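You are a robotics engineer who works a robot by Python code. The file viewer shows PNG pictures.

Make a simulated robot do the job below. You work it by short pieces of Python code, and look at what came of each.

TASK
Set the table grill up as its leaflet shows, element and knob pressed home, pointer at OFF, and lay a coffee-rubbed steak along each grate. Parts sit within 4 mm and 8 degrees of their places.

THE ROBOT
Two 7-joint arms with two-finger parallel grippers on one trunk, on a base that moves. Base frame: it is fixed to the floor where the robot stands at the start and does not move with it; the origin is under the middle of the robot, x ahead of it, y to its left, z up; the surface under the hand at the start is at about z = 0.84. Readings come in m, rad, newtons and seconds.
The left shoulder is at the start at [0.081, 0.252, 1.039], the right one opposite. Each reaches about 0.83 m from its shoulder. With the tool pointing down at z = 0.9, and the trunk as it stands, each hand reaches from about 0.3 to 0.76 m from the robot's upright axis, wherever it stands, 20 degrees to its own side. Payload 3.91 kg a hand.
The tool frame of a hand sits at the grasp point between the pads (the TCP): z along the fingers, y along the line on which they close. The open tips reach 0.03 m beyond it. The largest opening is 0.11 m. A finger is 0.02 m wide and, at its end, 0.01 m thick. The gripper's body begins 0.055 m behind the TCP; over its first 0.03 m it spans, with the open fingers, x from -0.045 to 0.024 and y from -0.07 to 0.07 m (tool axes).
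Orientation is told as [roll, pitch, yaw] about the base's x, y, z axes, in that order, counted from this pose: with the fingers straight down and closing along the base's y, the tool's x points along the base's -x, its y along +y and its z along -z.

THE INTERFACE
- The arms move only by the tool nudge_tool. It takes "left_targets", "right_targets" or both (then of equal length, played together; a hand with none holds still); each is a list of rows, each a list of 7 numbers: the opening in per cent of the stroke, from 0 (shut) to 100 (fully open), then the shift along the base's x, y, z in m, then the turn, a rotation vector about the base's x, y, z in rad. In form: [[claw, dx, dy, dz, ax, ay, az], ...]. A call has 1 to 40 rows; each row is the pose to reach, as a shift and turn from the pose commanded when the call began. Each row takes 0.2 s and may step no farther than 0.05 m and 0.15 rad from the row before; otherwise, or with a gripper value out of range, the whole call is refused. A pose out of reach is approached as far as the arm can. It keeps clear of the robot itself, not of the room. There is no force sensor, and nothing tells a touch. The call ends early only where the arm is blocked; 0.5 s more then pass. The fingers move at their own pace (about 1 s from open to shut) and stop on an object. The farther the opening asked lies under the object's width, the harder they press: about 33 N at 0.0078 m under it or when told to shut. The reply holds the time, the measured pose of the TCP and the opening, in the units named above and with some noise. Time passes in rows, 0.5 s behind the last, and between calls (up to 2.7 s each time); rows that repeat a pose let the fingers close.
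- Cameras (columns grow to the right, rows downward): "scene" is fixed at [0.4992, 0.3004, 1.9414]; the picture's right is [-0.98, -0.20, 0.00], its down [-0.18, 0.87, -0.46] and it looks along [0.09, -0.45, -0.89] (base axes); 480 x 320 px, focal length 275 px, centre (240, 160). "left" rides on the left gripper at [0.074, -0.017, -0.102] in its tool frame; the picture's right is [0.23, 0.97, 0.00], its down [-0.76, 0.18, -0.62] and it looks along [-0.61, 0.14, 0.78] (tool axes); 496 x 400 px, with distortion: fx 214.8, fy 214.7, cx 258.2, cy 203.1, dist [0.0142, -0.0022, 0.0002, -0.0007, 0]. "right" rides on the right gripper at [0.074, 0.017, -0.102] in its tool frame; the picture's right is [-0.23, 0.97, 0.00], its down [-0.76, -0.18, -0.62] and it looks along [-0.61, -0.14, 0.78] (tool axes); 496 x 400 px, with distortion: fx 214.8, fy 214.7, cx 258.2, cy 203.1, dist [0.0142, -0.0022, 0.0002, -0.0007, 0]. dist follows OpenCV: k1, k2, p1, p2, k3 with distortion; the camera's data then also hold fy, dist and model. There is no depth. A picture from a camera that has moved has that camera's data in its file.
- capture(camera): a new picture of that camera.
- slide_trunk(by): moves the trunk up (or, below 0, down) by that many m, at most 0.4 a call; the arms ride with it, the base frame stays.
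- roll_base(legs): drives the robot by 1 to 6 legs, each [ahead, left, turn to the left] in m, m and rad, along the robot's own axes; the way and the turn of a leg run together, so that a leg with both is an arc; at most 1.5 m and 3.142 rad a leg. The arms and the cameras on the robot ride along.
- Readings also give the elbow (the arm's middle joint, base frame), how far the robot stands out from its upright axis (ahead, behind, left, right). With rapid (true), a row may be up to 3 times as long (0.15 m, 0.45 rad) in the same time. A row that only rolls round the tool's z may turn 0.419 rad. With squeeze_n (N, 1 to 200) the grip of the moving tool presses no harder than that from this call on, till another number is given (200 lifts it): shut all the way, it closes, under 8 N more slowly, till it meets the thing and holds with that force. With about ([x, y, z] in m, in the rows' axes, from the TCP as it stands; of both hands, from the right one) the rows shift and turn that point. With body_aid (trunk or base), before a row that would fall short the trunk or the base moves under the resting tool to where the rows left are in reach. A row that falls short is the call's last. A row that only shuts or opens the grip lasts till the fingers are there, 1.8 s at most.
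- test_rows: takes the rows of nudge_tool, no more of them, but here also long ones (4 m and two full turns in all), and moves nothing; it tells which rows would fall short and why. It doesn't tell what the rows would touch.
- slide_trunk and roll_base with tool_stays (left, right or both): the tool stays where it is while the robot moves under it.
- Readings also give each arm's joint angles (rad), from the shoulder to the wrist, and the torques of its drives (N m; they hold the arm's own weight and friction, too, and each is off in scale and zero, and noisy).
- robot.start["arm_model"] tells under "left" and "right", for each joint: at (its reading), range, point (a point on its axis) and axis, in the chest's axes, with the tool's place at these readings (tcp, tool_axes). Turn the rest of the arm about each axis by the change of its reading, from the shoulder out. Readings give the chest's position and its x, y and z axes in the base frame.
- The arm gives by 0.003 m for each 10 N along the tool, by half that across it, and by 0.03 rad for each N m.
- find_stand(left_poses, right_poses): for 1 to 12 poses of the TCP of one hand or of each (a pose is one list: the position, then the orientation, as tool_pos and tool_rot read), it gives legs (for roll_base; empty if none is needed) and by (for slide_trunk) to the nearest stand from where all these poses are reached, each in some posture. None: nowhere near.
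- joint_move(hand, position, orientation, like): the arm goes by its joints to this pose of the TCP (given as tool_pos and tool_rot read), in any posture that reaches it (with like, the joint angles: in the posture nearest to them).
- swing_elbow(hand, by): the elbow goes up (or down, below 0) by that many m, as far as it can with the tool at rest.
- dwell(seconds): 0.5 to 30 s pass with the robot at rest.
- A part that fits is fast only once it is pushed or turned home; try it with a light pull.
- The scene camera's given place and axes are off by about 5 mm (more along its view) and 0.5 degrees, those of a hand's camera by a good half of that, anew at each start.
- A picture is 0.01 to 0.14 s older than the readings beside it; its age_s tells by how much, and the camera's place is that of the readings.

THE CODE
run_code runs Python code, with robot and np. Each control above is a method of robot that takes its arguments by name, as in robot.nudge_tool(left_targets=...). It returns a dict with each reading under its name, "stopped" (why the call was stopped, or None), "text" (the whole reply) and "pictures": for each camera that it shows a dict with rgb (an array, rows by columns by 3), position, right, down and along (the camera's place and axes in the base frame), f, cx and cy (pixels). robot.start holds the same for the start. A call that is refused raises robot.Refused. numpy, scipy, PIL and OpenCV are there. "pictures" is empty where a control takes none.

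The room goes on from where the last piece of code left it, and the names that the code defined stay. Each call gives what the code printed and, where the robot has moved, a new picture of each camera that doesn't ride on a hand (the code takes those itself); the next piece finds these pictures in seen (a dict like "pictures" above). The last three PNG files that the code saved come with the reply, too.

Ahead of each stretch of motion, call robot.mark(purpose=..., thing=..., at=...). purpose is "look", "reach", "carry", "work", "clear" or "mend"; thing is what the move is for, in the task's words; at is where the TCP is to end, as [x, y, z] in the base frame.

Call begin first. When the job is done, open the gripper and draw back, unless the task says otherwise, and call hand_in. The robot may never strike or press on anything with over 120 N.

Request:
begin()

```text
The code runs in /workdir/runs/start0.
t: 0.0
left_tool_pos: [0.4314, 0.0162, 1.1214]
left_tool_rot: [0.0, 0.001, 0.002]
left_gripper_width: 0.1101
left_joint angles: [2.527, 0.185, -1.185, 1.532, -1.185, 2.011, -1.634]
left_joint torques: [16.16, 1.88, 6.72, -2.58, 0.11, 0.03, 0.07]
left_elbow: [0.386, 0.2861, 1.1713]
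right_tool_pos: [0.3137, -0.387, 1.2044]
right_tool_rot: [-0.001, -0.001, 0.001]
right_gripper_width: 0.1101
right_joint angles: [0.721, 2.175, 0.592, 1.798, -0.73, 2.011, -2.566]
right_joint torques: [4.92, 9.57, 4.68, -4.16, 0.07, 0.09, -0.04]
right_elbow: [0.0787, -0.5175, 1.2407]
trunk travel left (down, up): [-0.3, 0.214]
robot x, y, heading: [0.0012, -0.0016, -0.001]
stands out: [0.483, 0.316, 0.356, 0.597]
chest position: [0.0644, 0.0002, 1.0501]
chest axes: [[0.8328, 0.0, -0.5536], [0.0, 1.0, 0.0], [0.5536, 0.0, 0.8328]]
at 0 s; pictures: scene
```

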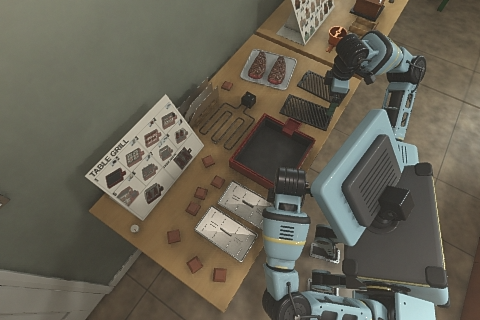

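```python
from PIL import Image
import cv2, json
print(robot.start.keys())
for k,v in robot.start.items():
    if k not in('pictures','text'): print(k,v)
def save(p,name,scale=1):
    im=Image.fromarray(np.asarray(p['rgb']).astype(np.uint8))
    if scale!=1: im=im.resize((int(im.width*scale),int(im.height*scale)),Image.LANCZOS)
    im.save(name)
P={}
for c in ['scene','left','right']:
    r=robot.capture(camera=c)
    P[c]=r['pictures'][c]
    print({k:v for k,v in P[c].items() if k!='rgb'})
    save(P[c],c+'0.png',3 if c=='scene' else 2)
```

```text
dict_keys(['stopped', 'text', 't', 'left_tool_pos', 'left_tool_rot', 'left_gripper_width', 'left_joint angles', 'left_joint torques', 'left_elbow', 'right_tool_pos', 'right_tool_rot', 'right_gripper_width', 'right_joint angles', 'right_joint torques', 'right_elbow', 'trunk travel left (down, up)', 'robot x, y, heading', 'stands out', 'chest position', 'chest axes', 'pictures', 'arm_model'])
stopped None
t 0.0
left_tool_pos [0.4314, 0.0162, 1.1214]
left_tool_rot [0.0, 0.001, 0.002]
left_gripper_width 0.1101
left_joint angles [2.527, 0.185, -1.185, 1.532, -1.185, 2.011, -1.634]
left_joint torques [16.16, 1.88, 6.72, -2.58, 0.11, 0.03, 0.07]
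left_elbow [0.386, 0.2861, 1.1713]
right_tool_pos [0.3137, -0.387, 1.2044]
right_tool_rot [-0.001, -0.001, 0.001]
right_gripper_width 0.1101
right_joint angles [0.721, 2.175, 0.592, 1.798, -0.73, 2.011, -2.566]
right_joint torques [4.92, 9.57, 4.68, -4.16, 0.07, 0.09, -0.04]
right_elbow [0.0787, -0.5175, 1.2407]
trunk travel left (down, up) [-0.3, 0.214]
robot x, y, heading [0.0012, -0.0016, -0.001]
stands out [0.483, 0.316, 0.356, 0.597]
chest position [0.0644, 0.0002, 1.0501]
chest axes [[0.8328, 0.0, -0.5536], [0.0, 1.0, 0.0], [0.5536, 0.0, 0.8328]]
arm_model {'left': {'at': [2.52793, 0.18518, -1.18578, 1.53188, -1.18543, 2.00992, -1.6331], 'range': [[-1.15192, 2.96706], [-0.40143, 2.56563], [-2.56563, 2.56563], [0.03491, 2.51327], [-2.86234, 2.86234], [-2.00713, 2.00713], [-3.00197, 3.00197]], 'point': [[0.02, 0.182, 0.0], [0.02, 0.252, 0.0], [0.0765, 0.2704, 0.0802], [0.2021, 0.2859, 0.2781], [0.201, 0.2038, 0.3398], [0.162, 0.0151, 0.4206], [0.1924, 0.0151, 0.3748]], 'axis': [[0.0, -1.0, 0.0], [-0.8175, 0.0, 0.5759], [-0.5661, -0.1841, -0.8035], [0.7975, -0.3692, -0.4772], [0.1866, 0.9031, -0.3868], [0.8314, 0.0646, 0.5519], [-0.553, 0.0003, 0.8332]], 'slides': [False, False, False, False, False, False, False], 'tcp': [0.2671, 0.015, 0.2623], 'tool_axes': [[-0.8332, -0.0024, -0.553], [-0.0018, 1.0, -0.0016], [0.553, -0.0003, -0.8332]]}, 'right': {'at': [0.7203, 2.17398, 0.59236, 1.79751, -0.72867, 2.00992, -2.56528], 'range': [[-1.15192, 2.96706], [-0.40143, 2.56563], [-2.56563, 2.56563], [0.03491, 2.51327], [-2.86234, 2.86234], [-2.00713, 2.00713], [-3.00197, 3.00197]], 'point': [[0.02, -0.182, 0.0], [0.02, -0.252, 0.0], [-0.0174, -0.3342, 0.0426], [-0.0949, -0.5166, 0.1687], [-0.0648, -0.49, 0.2633], [0.018, -0.3868, 0.425], [0.0485, -0.3868, 0.3792]], 'axis': [[0.0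, -1.0, 0.0], [-0.7516, 0.0, -0.6596], [-0.3742, -0.8235, 0.4264], [-0.8703, 0.4706, 0.1452], [0.3962, 0.4938, 0.7741], [-0.4544, 0.838, -0.302], [0.5536, 0.0001, -0.8328]], 'slides': [False, False, False, False, False, False, False], 'tcp': [0.1232, -0.3868, 0.2668], 'tool_axes': [[-0.8328, -0.0009, -0.5536], [-0.0008, 1.0, -0.0004], [0.5536, 0.0001, -0.8328]]}}
{'position': array([0.4992, 0.3004, 1.9414]), 'right': array([-0.9801, -0.1986,  0.    ]), 'down': array([-0.1761,  0.8689, -0.4626]), 'along': array([ 0.0919, -0.4534, -0.8866]), 'f': 275.2, 'cx': 240.0, 'cy': 160.0, 'age_s': 0.074}
{'position': array([ 0.3581, -0.0027,  1.2235]), 'right': array([-2.286e-01,  9.735e-01, -6.000e-04]), 'down': array([0.762 , 0.1794, 0.6223]), 'along': array([ 0.6059,  0.1418, -0.7828]), 'f': 214.8, 'cx': 258.2, 'cy': 203.1, 'fy': 214.7, 'dist': array([ 0.0142, -0.0022,  0.0002, -0.0007,  0.    ]), 'model': 'radial', 'age_s': 0.028}
{'position': array([ 0.2417, -0.3705,  1.3067]), 'right': array([ 0.2276,  0.9737, -0.001 ]), 'down': array([ 0.7622, -0.1775,  0.6225]), 'along': array([ 0.6061, -0.1424, -0.7825]), 'f': 214.8, 'cx': 258.2, 'cy': 203.1, 'fy': 214.7, 'dist': array([ 0.0142, -0.0022,  0.0002, -0.0007,  0.    ]), 'model': 'radial', 'age_s': 0.03}
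at 0 s; pictures: scene0.png, left0.png, right0.png
```

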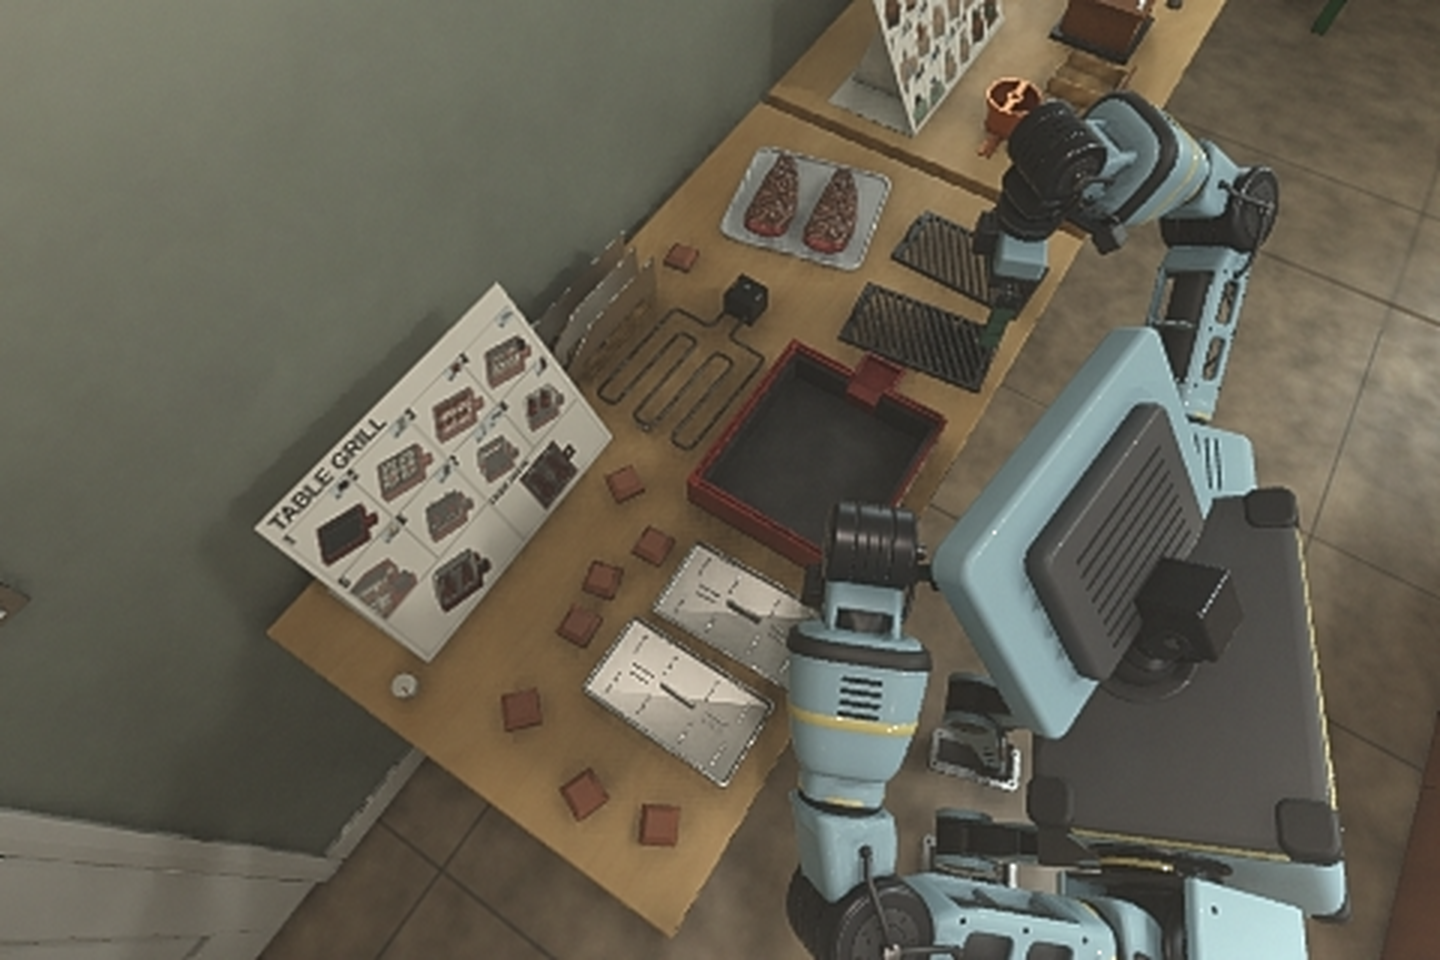

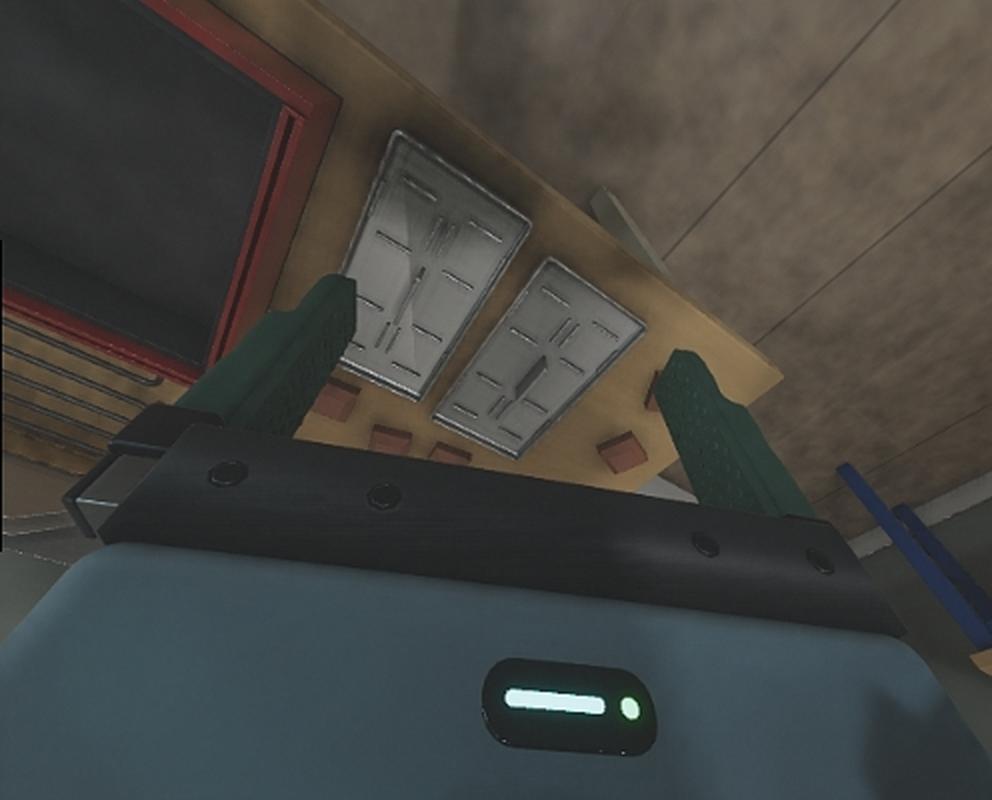

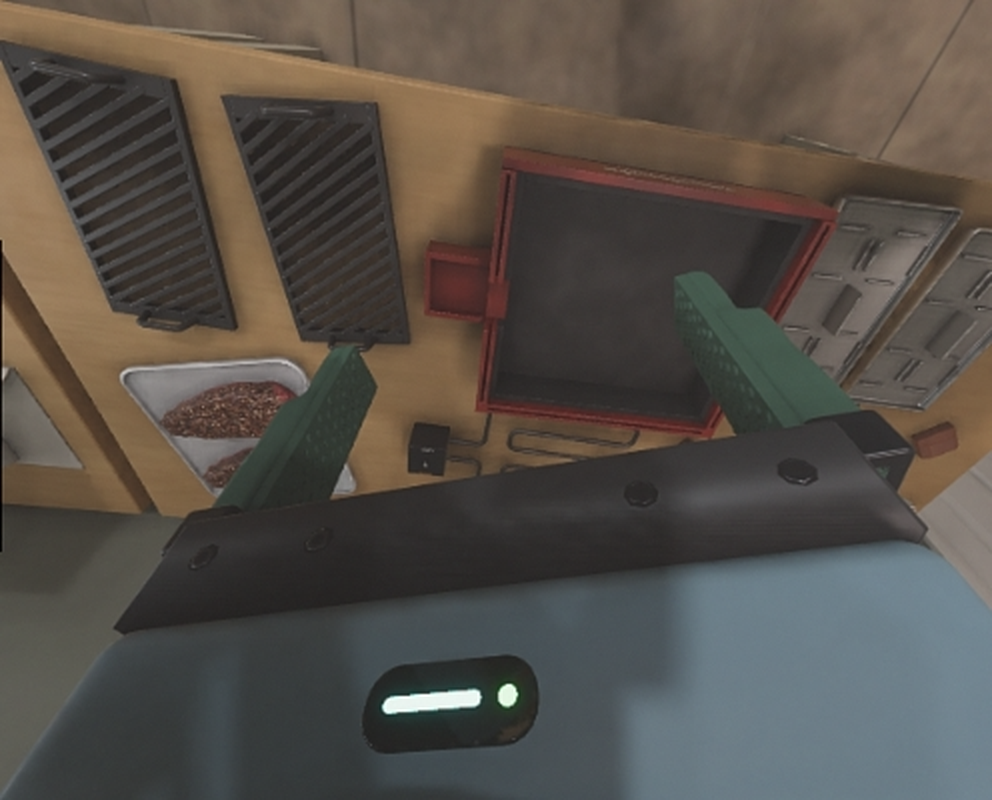

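```python
def cap(c,n=1):
    acc=None
    for i in range(n):
        p=robot.capture(camera=c)['pictures'][c]
        a=np.asarray(p['rgb']).astype(np.float32)
        acc=a if acc is None else acc+a
    p=dict(p); p['rgb']=acc/n
    return p
def ray(p,u,v):
    fx=p['f']; fy=p.get('fy',fx)
    if 'dist' in p:
        K=np.array([[fx,0,p['cx']],[0,fy,p['cy']],[0,0,1]])
        x,y=cv2.undistortPoints(np.array([[[u,v]]],dtype=np.float64),K,np.asarray(p['dist'],float))[0,0]
    else:
        x=(u-p['cx'])/fx; y=(v-p['cy'])/fy
    d=x*np.asarray(p['right'])+y*np.asarray(p['down'])+np.asarray(p['along'])
    return d/np.linalg.norm(d)
def hit(p,u,v,z):
    d=ray(p,u,v); o=np.asarray(p['position'])
    return o+d*(z-o[2])/d[2]
def proj(p,X):
    X=np.asarray(X,float); D=X-np.asarray(p['position'])
    zc=D@np.asarray(p['along']); x=D@np.asarray(p['right'])/zc; y=D@np.asarray(p['down'])/zc
    fx=p['f']; fy=p.get('fy',fx)
    if 'dist' in p:
        k1,k2,p1,p2,k3=p['dist']; r2=x*x+y*y; s=1+k1*r2+k2*r2**2+k3*r2**3
        x,y=x*s+2*p1*x*y+p2*(r2+2*x*x), y*s+p1*(r2+2*y*y)+2*p2*x*y
    u=fx*x+p['cx']; v=fy*y+p['cy']
    u=np.where(zc>0,u,-1e4); v=np.where(zc>0,v,-1e4)
    return np.stack([u,v],-1)
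def crop(p,box,scale,name,gain=1.0,gamma=1.0):
    a=np.clip(255*(np.clip(np.asarray(p['rgb'],float)*gain/255,0,1))**gamma,0,255).astype(np.uint8)
    im=Image.fromarray(a).crop(box); im=im.resize((int(im.width*scale),int(im.height*scale)),Image.BICUBIC); im.save(name)
S0=cap('scene',16)
crop(S0,(75,85,215,230),7,'leaf.png')
crop(S0,(170,30,360,200),6,'parts.png',gamma=0.75)
crop(S0,(110,150,290,320),6,'parts2.png',gamma=0.85)
```

```text
at 0 s; pictures: leaf.png, parts.png, parts2.png
```

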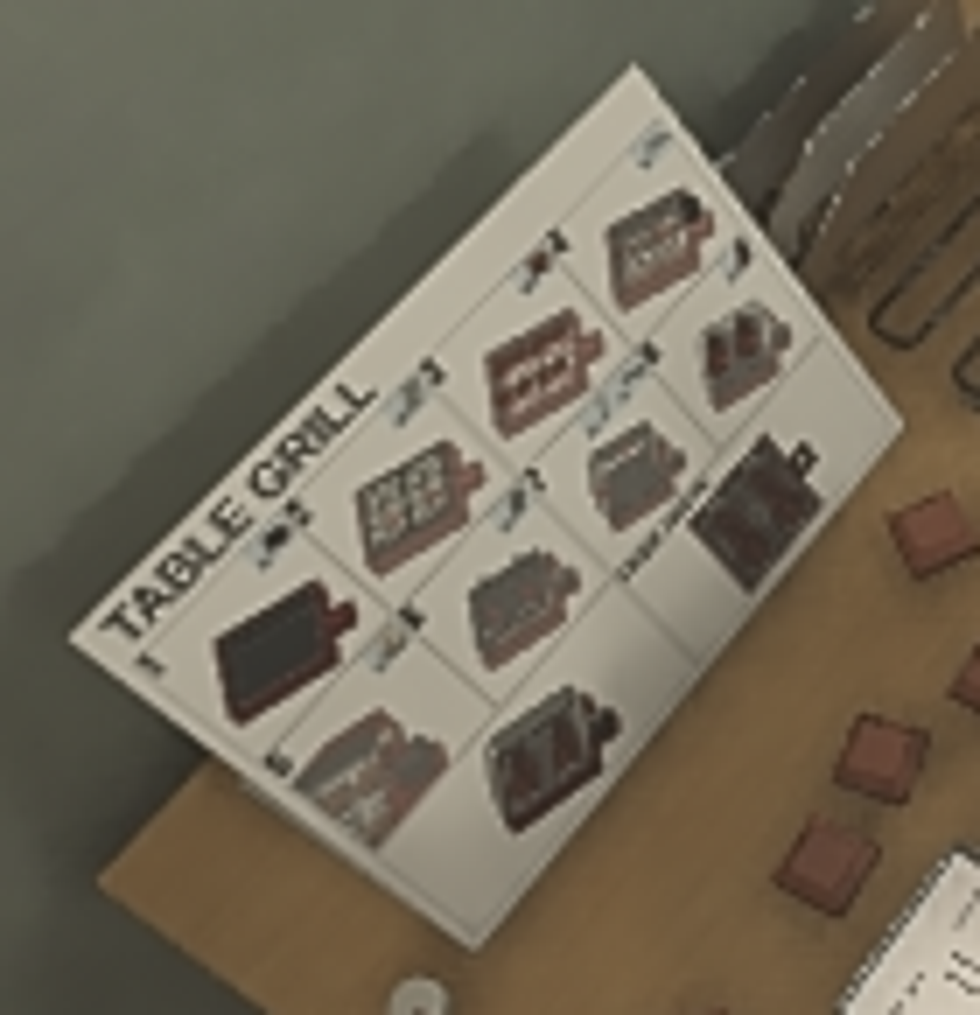

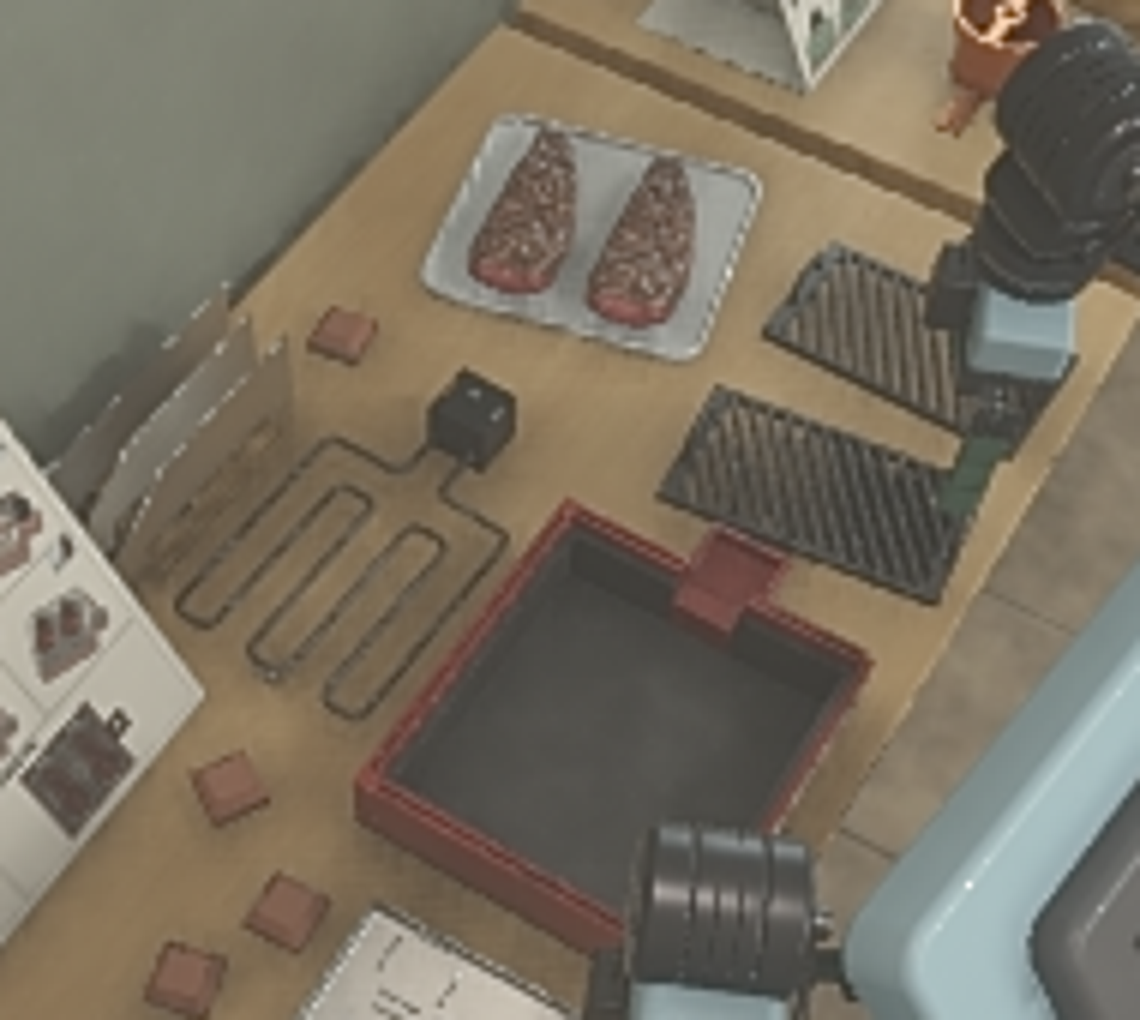

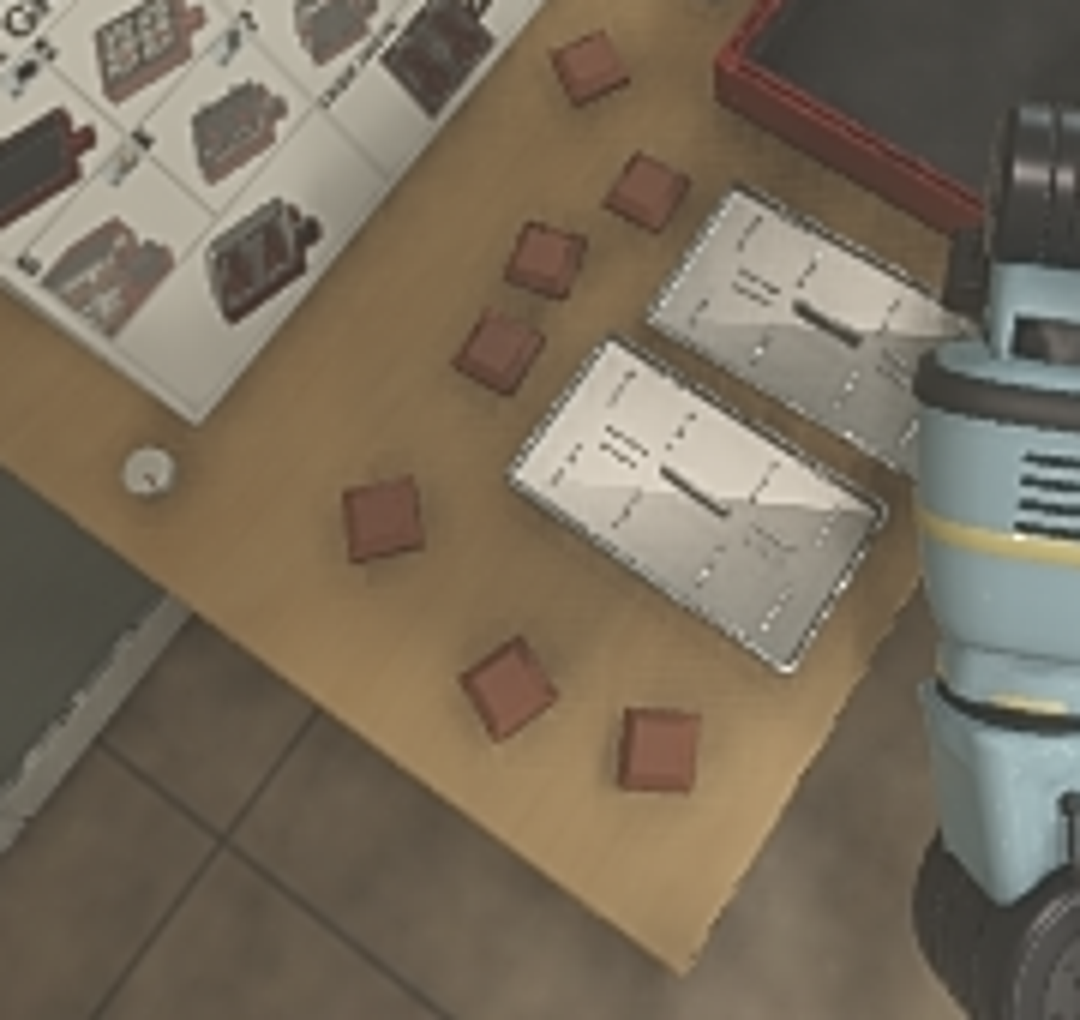

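```python
from PIL import ImageDraw
def ortho(p,x0,x1,y0,y1,z,res,name=None,grid=0.05,gamma=0.8,gain=1.0,pts=None):
    # picture up = +x, left = +y
    xs=np.arange(x1,x0,-res); ys=np.arange(y1,y0,-res)
    X,Y=np.meshgrid(xs,ys,indexing='ij')
    uv=proj(p,np.stack([X,Y,np.full_like(X,z)],-1)).astype(np.float32)
    a=cv2.remap(np.asarray(p['rgb'],np.float32),uv[...,0],uv[...,1],cv2.INTER_CUBIC)
    a=(255*np.clip(a*gain/255,0,1)**gamma).astype(np.uint8)
    im=Image.fromarray(a); d=ImageDraw.Draw(im,'RGBA')
    if grid:
        for x in np.arange(np.ceil(x0/grid)*grid,x1,grid):
            r=(x1-x)/res; d.line([(0,r),(im.width,r)],fill=(0,255,255,60)); d.text((2,r),'%.3f'%x,fill=(255,255,0))
        for y in np.arange(np.ceil(y0/grid)*grid,y1,grid):
            c=(y1-y)/res; d.line([(c,0),(c,im.height)],fill=(0,255,255,60)); d.text((c+2,2),'%.3f'%y,fill=(255,255,0))
    if pts is not None:
        for q in pts:
            r=(x1-q[0])/res; c=(y1-q[1])/res; d.line([(c-4,r),(c+4,r)],fill=(0,255,0)); d.line([(c,r-4),(c,r+4)],fill=(0,255,0))
    if name: im.save(name)
    return im
ortho(S0,0.1,1.1,-0.95,0.55,0.84,0.001,'o1.png',grid=0.1)
L0=cap('left',8); R0=cap('right',8)
ortho(L0,0.1,1.1,-0.95,0.55,0.84,0.001,'o2.png',grid=0.1)
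ortho(R0,0.1,1.1,-0.95,0.55,0.84,0.001,'o3.png',grid=0.1)
```

```text
at 0 s; pictures: o1.png, o2.png, o3.png
```

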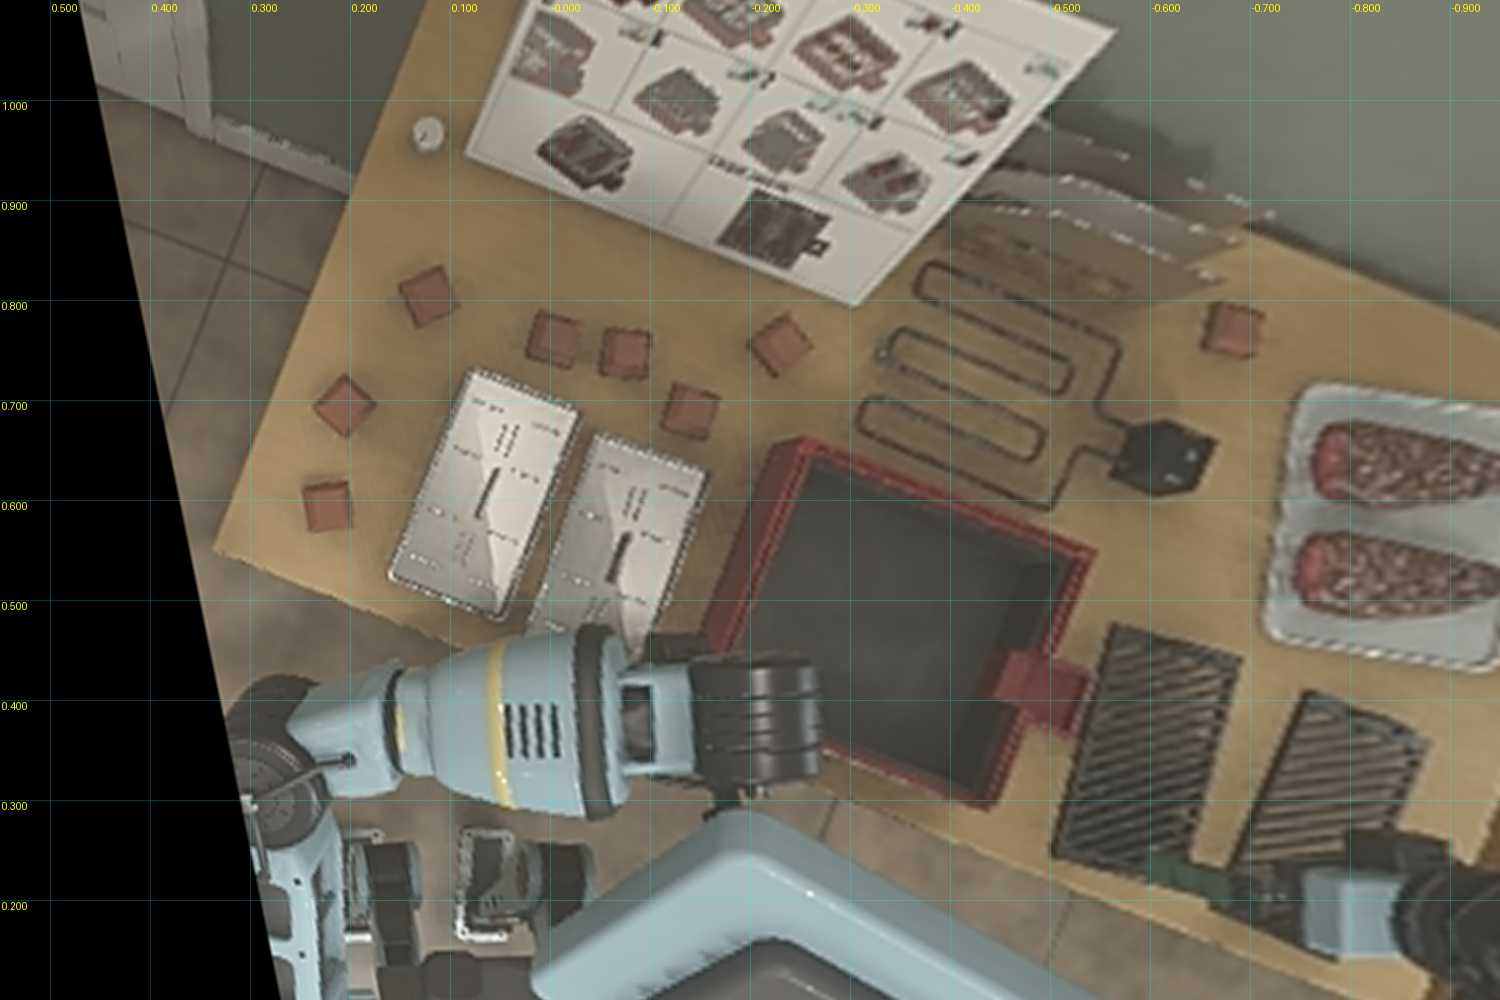

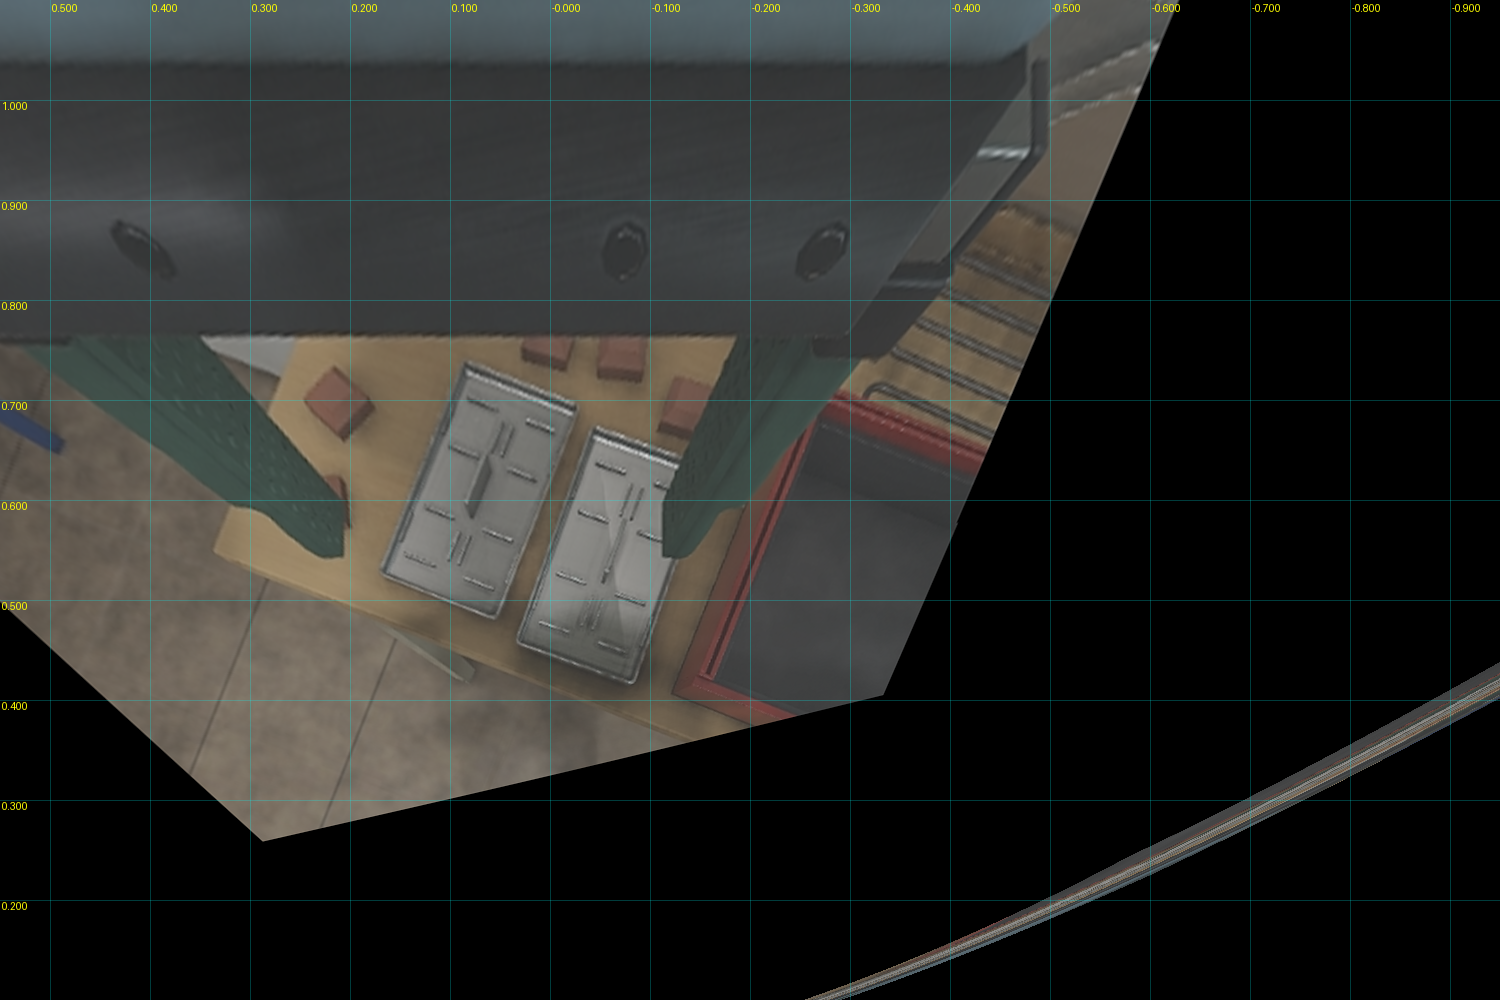

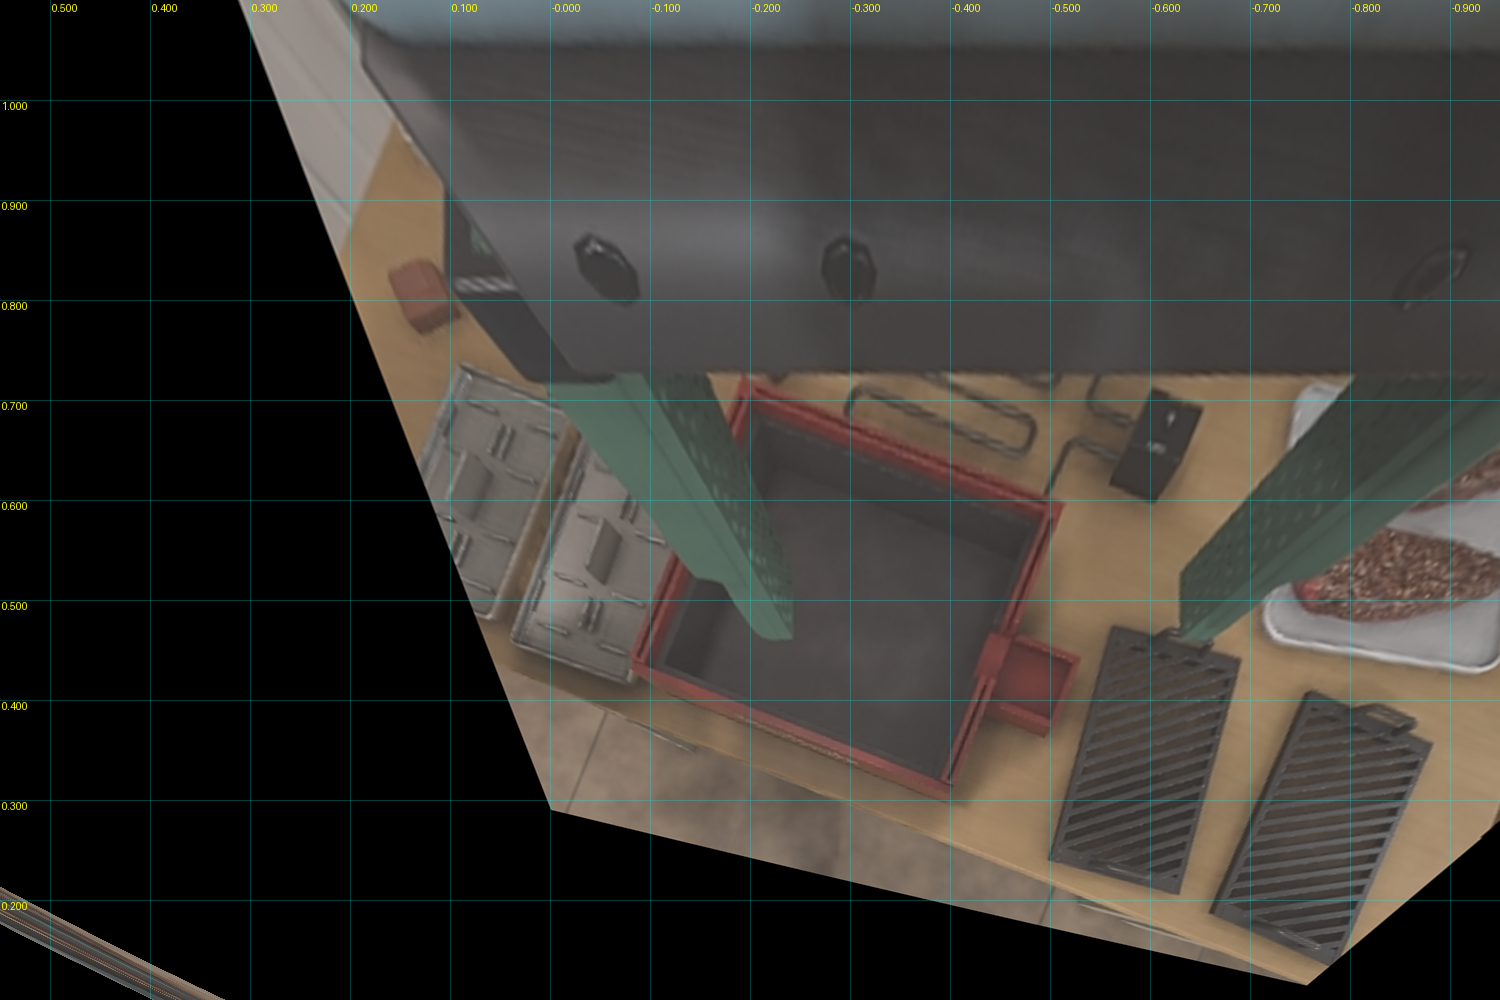

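```python
from scipy.spatial.transform import Rotation as Rot
BL=hit(S0,75+473/7-.5,85+950/7-.5,0.845); BR=hit(S0,75+903/7-.5,85+426/7-.5,0.845)
e=(BR-BL)/np.linalg.norm(BR-BL); print(BL,BR,np.linalg.norm(BR-BL),np.degrees(np.arctan2(e[1],e[0])))
def planehit(p,u,v,P0,n):
    d=ray(p,u,v); o=np.asarray(p['position']); return o+d*((P0-o)@n)/(d@n)
TL=planehit(S0,75+68/7-.5,85+637/7-.5,BL,e); TR=planehit(S0,75+633/7-.5,85+63/7-.5,BR,e)
print(TL,TR,np.linalg.norm(TL-BL),np.linalg.norm(TR-BR))
up=(TL-BL+TR-BR); up/=np.linalg.norm(up); print(up, np.degrees(np.arcsin(up[2])))
R_DOWN=np.diag([-1.,1,-1])
def Rrpy(rpy): return Rot.from_euler('xyz',rpy).as_matrix()@R_DOWN
def rpyR(R): return Rot.from_matrix(R@R_DOWN.T).as_euler('xyz')
for name,pos in [('knob',[0.965,0.12,0.87]),('b_far',[0.77,-0.68,0.87]),('b1',[0.80,0.12,0.87])]:
    for h in ['left','right']:
        try:
            r=robot.find_stand(**{h+'_poses':[pos+[0,0,-0.37]]}); print(name,h,r['text'][:300])
        except Exception as ex: print(name,h,ex)
```

```text
[0.94553573 0.08661563 0.845     ] [ 0.79335212 -0.30160209  0.845     ] 0.4169806385382667 -111.40546855527178
[1.08208355 0.03308809 1.10601545] [ 0.93216625 -0.35601804  1.10651172] 0.2993986783105942 0.3010296260004878
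[ 0.45861144 -0.17977835  0.87026162] 60.489055885104726
knob left legs: [[0.3, 0.0, 0.0], [0.0, 0.0, -0.524]]
by: 0.0
knob right legs: [[0.225, 0.075, 0.0], [0.0, 0.0, 1.047]]
by: 0.0
b_far left legs: [[0.075, -0.3, 0.0], [0.0, 0.0, -1.571]]
by: 0.0
b_far right legs: [[0.15, -0.3, 0.0], [0.0, 0.0, 0.262]]
by: 0.1
b1 left legs: [[0.225, 0.0, 0.0]]
by: 0.0
b1 right legs: [[0.225, 0.225, 0.0]]
by: 0.0
at 0 s; pictures: scene
```

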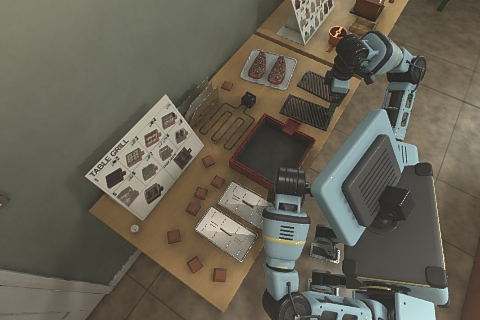

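```python
from scipy.optimize import least_squares
AM=robot.start['arm_model']
def fk(hand,q,allp=False):
    m=AM[hand]; R=np.eye(3); t=np.zeros(3); pts=[]
    for i in range(7):
        p=np.array(m['point'][i]); a=np.array(m['axis'][i]); a=a/np.linalg.norm(a)
        pts.append(R@p+t)
        Ri=Rot.from_rotvec(a*(q[i]-m['at'][i])).as_matrix()
        t=R@(p-Ri@p)+t; R=R@Ri
    pos=R@np.array(m['tcp'])+t; Rt=R@np.array(m['tool_axes']).T
    return (pos,Rt,pts) if allp else (pos,Rt)
st=robot.start
C=np.array(st['chest position']); CR=np.array(st['chest axes']).T
for h in ['left','right']:
    p,R,pts=fk(h,st[h+'_joint angles'],True); print(C+CR@p, rpyR(CR@R)); print(np.round([C+CR@x for x in pts],3))
for px,z in [((312,250),0.1),((312,250),0.2),((309,285),0.1),((343,268),0.3),((350,185),0.3),((447,295),0.3),((430,165),0.3)]:
    print(px,z,hit(S0,*px,z))
crop(S0,(280,140,470,320),5,'base.png',gamma=0.7)
```

```text
[0.43189675 0.01529467 1.12054394] [0.00013433 0.00192045 0.00076282]
[[0.081 0.182 1.039]
 [0.081 0.252 1.039]
 [0.173 0.271 1.074]
 [0.387 0.286 1.17 ]
 [0.42  0.204 1.222]
 [0.432 0.015 1.311]
 [0.432 0.015 1.256]]
[ 0.31449454 -0.38676304  1.20421947] [-2.79208656e-03  7.89946197e-05  1.00349939e-03]
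[[ 0.081 -0.182  1.039]
 [ 0.081 -0.252  1.039]
 [ 0.073 -0.334  1.095]
 [ 0.079 -0.516  1.243]
 [ 0.156 -0.49   1.305]
 [ 0.314 -0.386  1.394]
 [ 0.315 -0.386  1.339]]
(312, 250) 0.1 [ 0.1051321 -0.0920469  0.1      ]
(312, 250) 0.2 [ 0.12653255 -0.07073448  0.2       ]
(309, 285) 0.1 [0.10660701 0.11818276 0.1       ]
(343, 268) 0.3 [-0.02947216  0.01344266  0.3       ]
(350, 185) 0.3 [-0.0590888 -0.5018056  0.3      ]
(447, 295) 0.3 [-0.5793608   0.04016786  0.3       ]
(430, 165) 0.3 [-0.57910667 -0.75362647  0.3       ]
at 0 s; pictures: base.png
```

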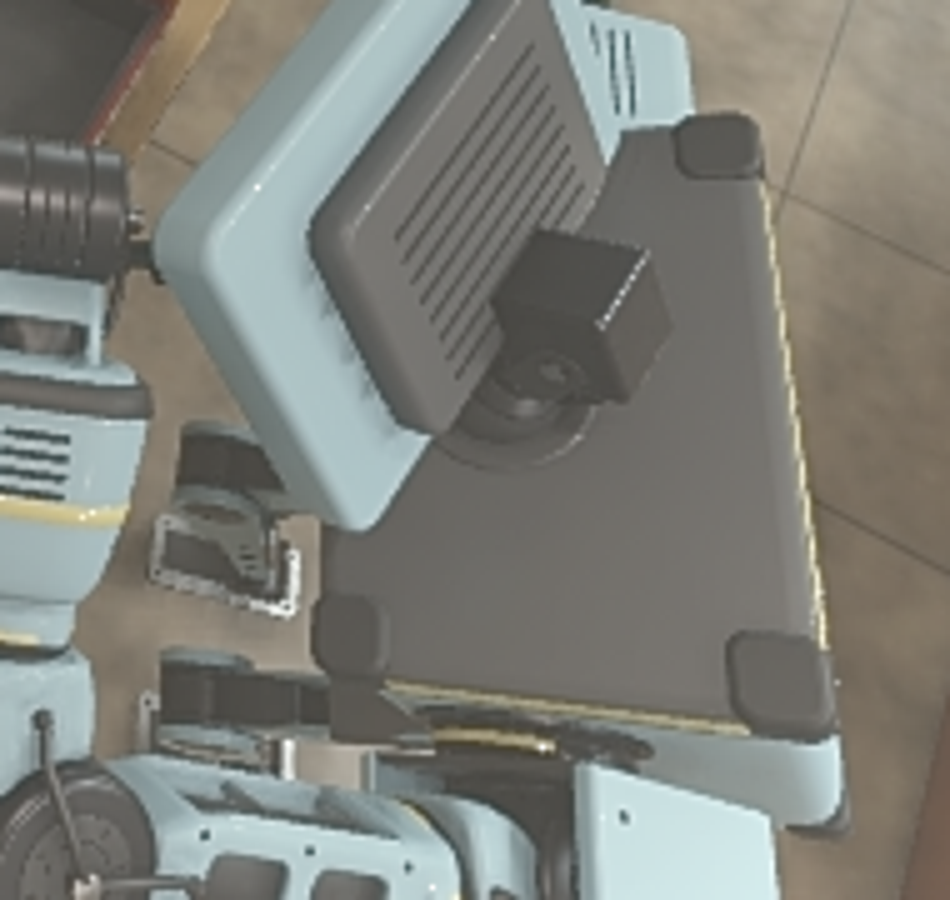

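```python
TH=np.radians(-21.5)
U=np.array([np.cos(TH),np.sin(TH),0]); V=np.array([-np.sin(TH),np.cos(TH),0]); Z=np.array([0,0,1.])
def W(u,v,z): return u*U+v*V+z*Z
def T(p): p=np.asarray(p); return np.array([p@U,p@V,p[2]])
last=dict(robot.start)
def upd(r):
    global last
    last={k:v for k,v in r.items() if k!='pictures'}
    return r
def show(r=None):
    r=r or last
    print('t',r['t'],'stopped',r['stopped'],'base',r['robot x, y, heading'],'chest',r['chest position'])
    for h in ['left','right']:
        print(h,'T',np.round(T(r[h+'_tool_pos']),4),'W',r[h+'_tool_pos'],'rpy',np.round(np.degrees(r[h+'_tool_rot']),1),'w',r[h+'_gripper_width'],'elbow',r[h+'_elbow'],'q',r[h+'_joint angles'])
def leg_to(x,y,th):
    x0,y0,h0=last['robot x, y, heading']; d=np.array([x-x0,y-y0]); c,s=np.cos(h0),np.sin(h0)
    d=np.array([c*d[0]+s*d[1],-s*d[0]+c*d[1]]); a=th-h0
    M=np.eye(2) if abs(a)<1e-4 else np.array([[np.sin(a)/a,-(1-np.cos(a))/a],[(1-np.cos(a))/a,np.sin(a)/a]])
    v=np.linalg.solve(M,d); return [float(v[0]),float(v[1]),float(a)]
A=W(0.15,0.04,0); print(A)
leg=leg_to(A[0],A[1],np.radians(-33)); print(leg)
robot.mark(purpose='reach',thing='the table: leaflet, trays and briquettes',at=[0.52,-0.24,1.12])
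r=upd(robot.roll_base(legs=[leg])); show(); print(r['text'])
L1=cap('left',6); R1=cap('right',6); save(L1,'l.png',2); save(R1,'r.png',2)
```

```text
[ 0.15422268 -0.01775848  0.        ]
[0.15340065937619532, 0.028433399579660932, -0.5749586531581288]
t 2.3 stopped None base [0.1516, -0.0147, -0.577] chest [0.2055, -0.0513, 1.0497]
left T [ 0.574  -0.0302  1.1199] W [0.523, -0.2385, 1.1199] rpy [  0.   -0.1 -32.8] w 0.1101 elbow [0.6312, 0.015, 1.1683] q [2.527, 0.185, -1.185, 1.532, -1.185, 2.011, -1.634]
right T [ 0.3791 -0.4011  1.2043] W [0.2057, -0.5121, 1.2043] rpy [  0.1  -0.1 -32.9] w 0.1101 elbow [-0.0605, -0.4914, 1.243] q [0.721, 2.175, 0.592, 1.798, -0.73, 2.011, -2.566]
t: 2.3
left_tool_pos: [0.523, -0.2385, 1.1199]
left_tool_rot: [0.0, -0.001, -0.572]
left_gripper_width: 0.1101
left_joint angles: [2.527, 0.185, -1.185, 1.532, -1.185, 2.011, -1.634]
left_joint torques: [15.84, 2.14, 6.98, -2.29, 0.05, 0.06, 0.04]
left_elbow: [0.6312, 0.015, 1.1683]
right_tool_pos: [0.2057, -0.5121, 1.2043]
right_tool_rot: [0.002, -0.001, -0.575]
right_gripper_width: 0.1101
right_joint angles: [0.721, 2.175, 0.592, 1.798, -0.73, 2.011, -2.566]
right_joint torques: [4.63, 9.44, 4.51, -4.14, 0.07, 0.09, -0.05]
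right_elbow: [-0.0605, -0.4914, 1.243]
trunk travel left (down, up): [-0.3, 0.214]
robot x, y, heading: [0.1516, -0.0147, -0.577]
stands out: [0.483, 0.315, 0.356, 0.597]
chest position: [0.2055, -0.0513, 1.0497]
chest axes: [[0.6986, -0.4531, -0.5538], [0.5443, 0.8389, 0.0002], [0.4645, -0.3016, 0.8326]]
at 2 s; pictures: scene, l.png, r.png
```

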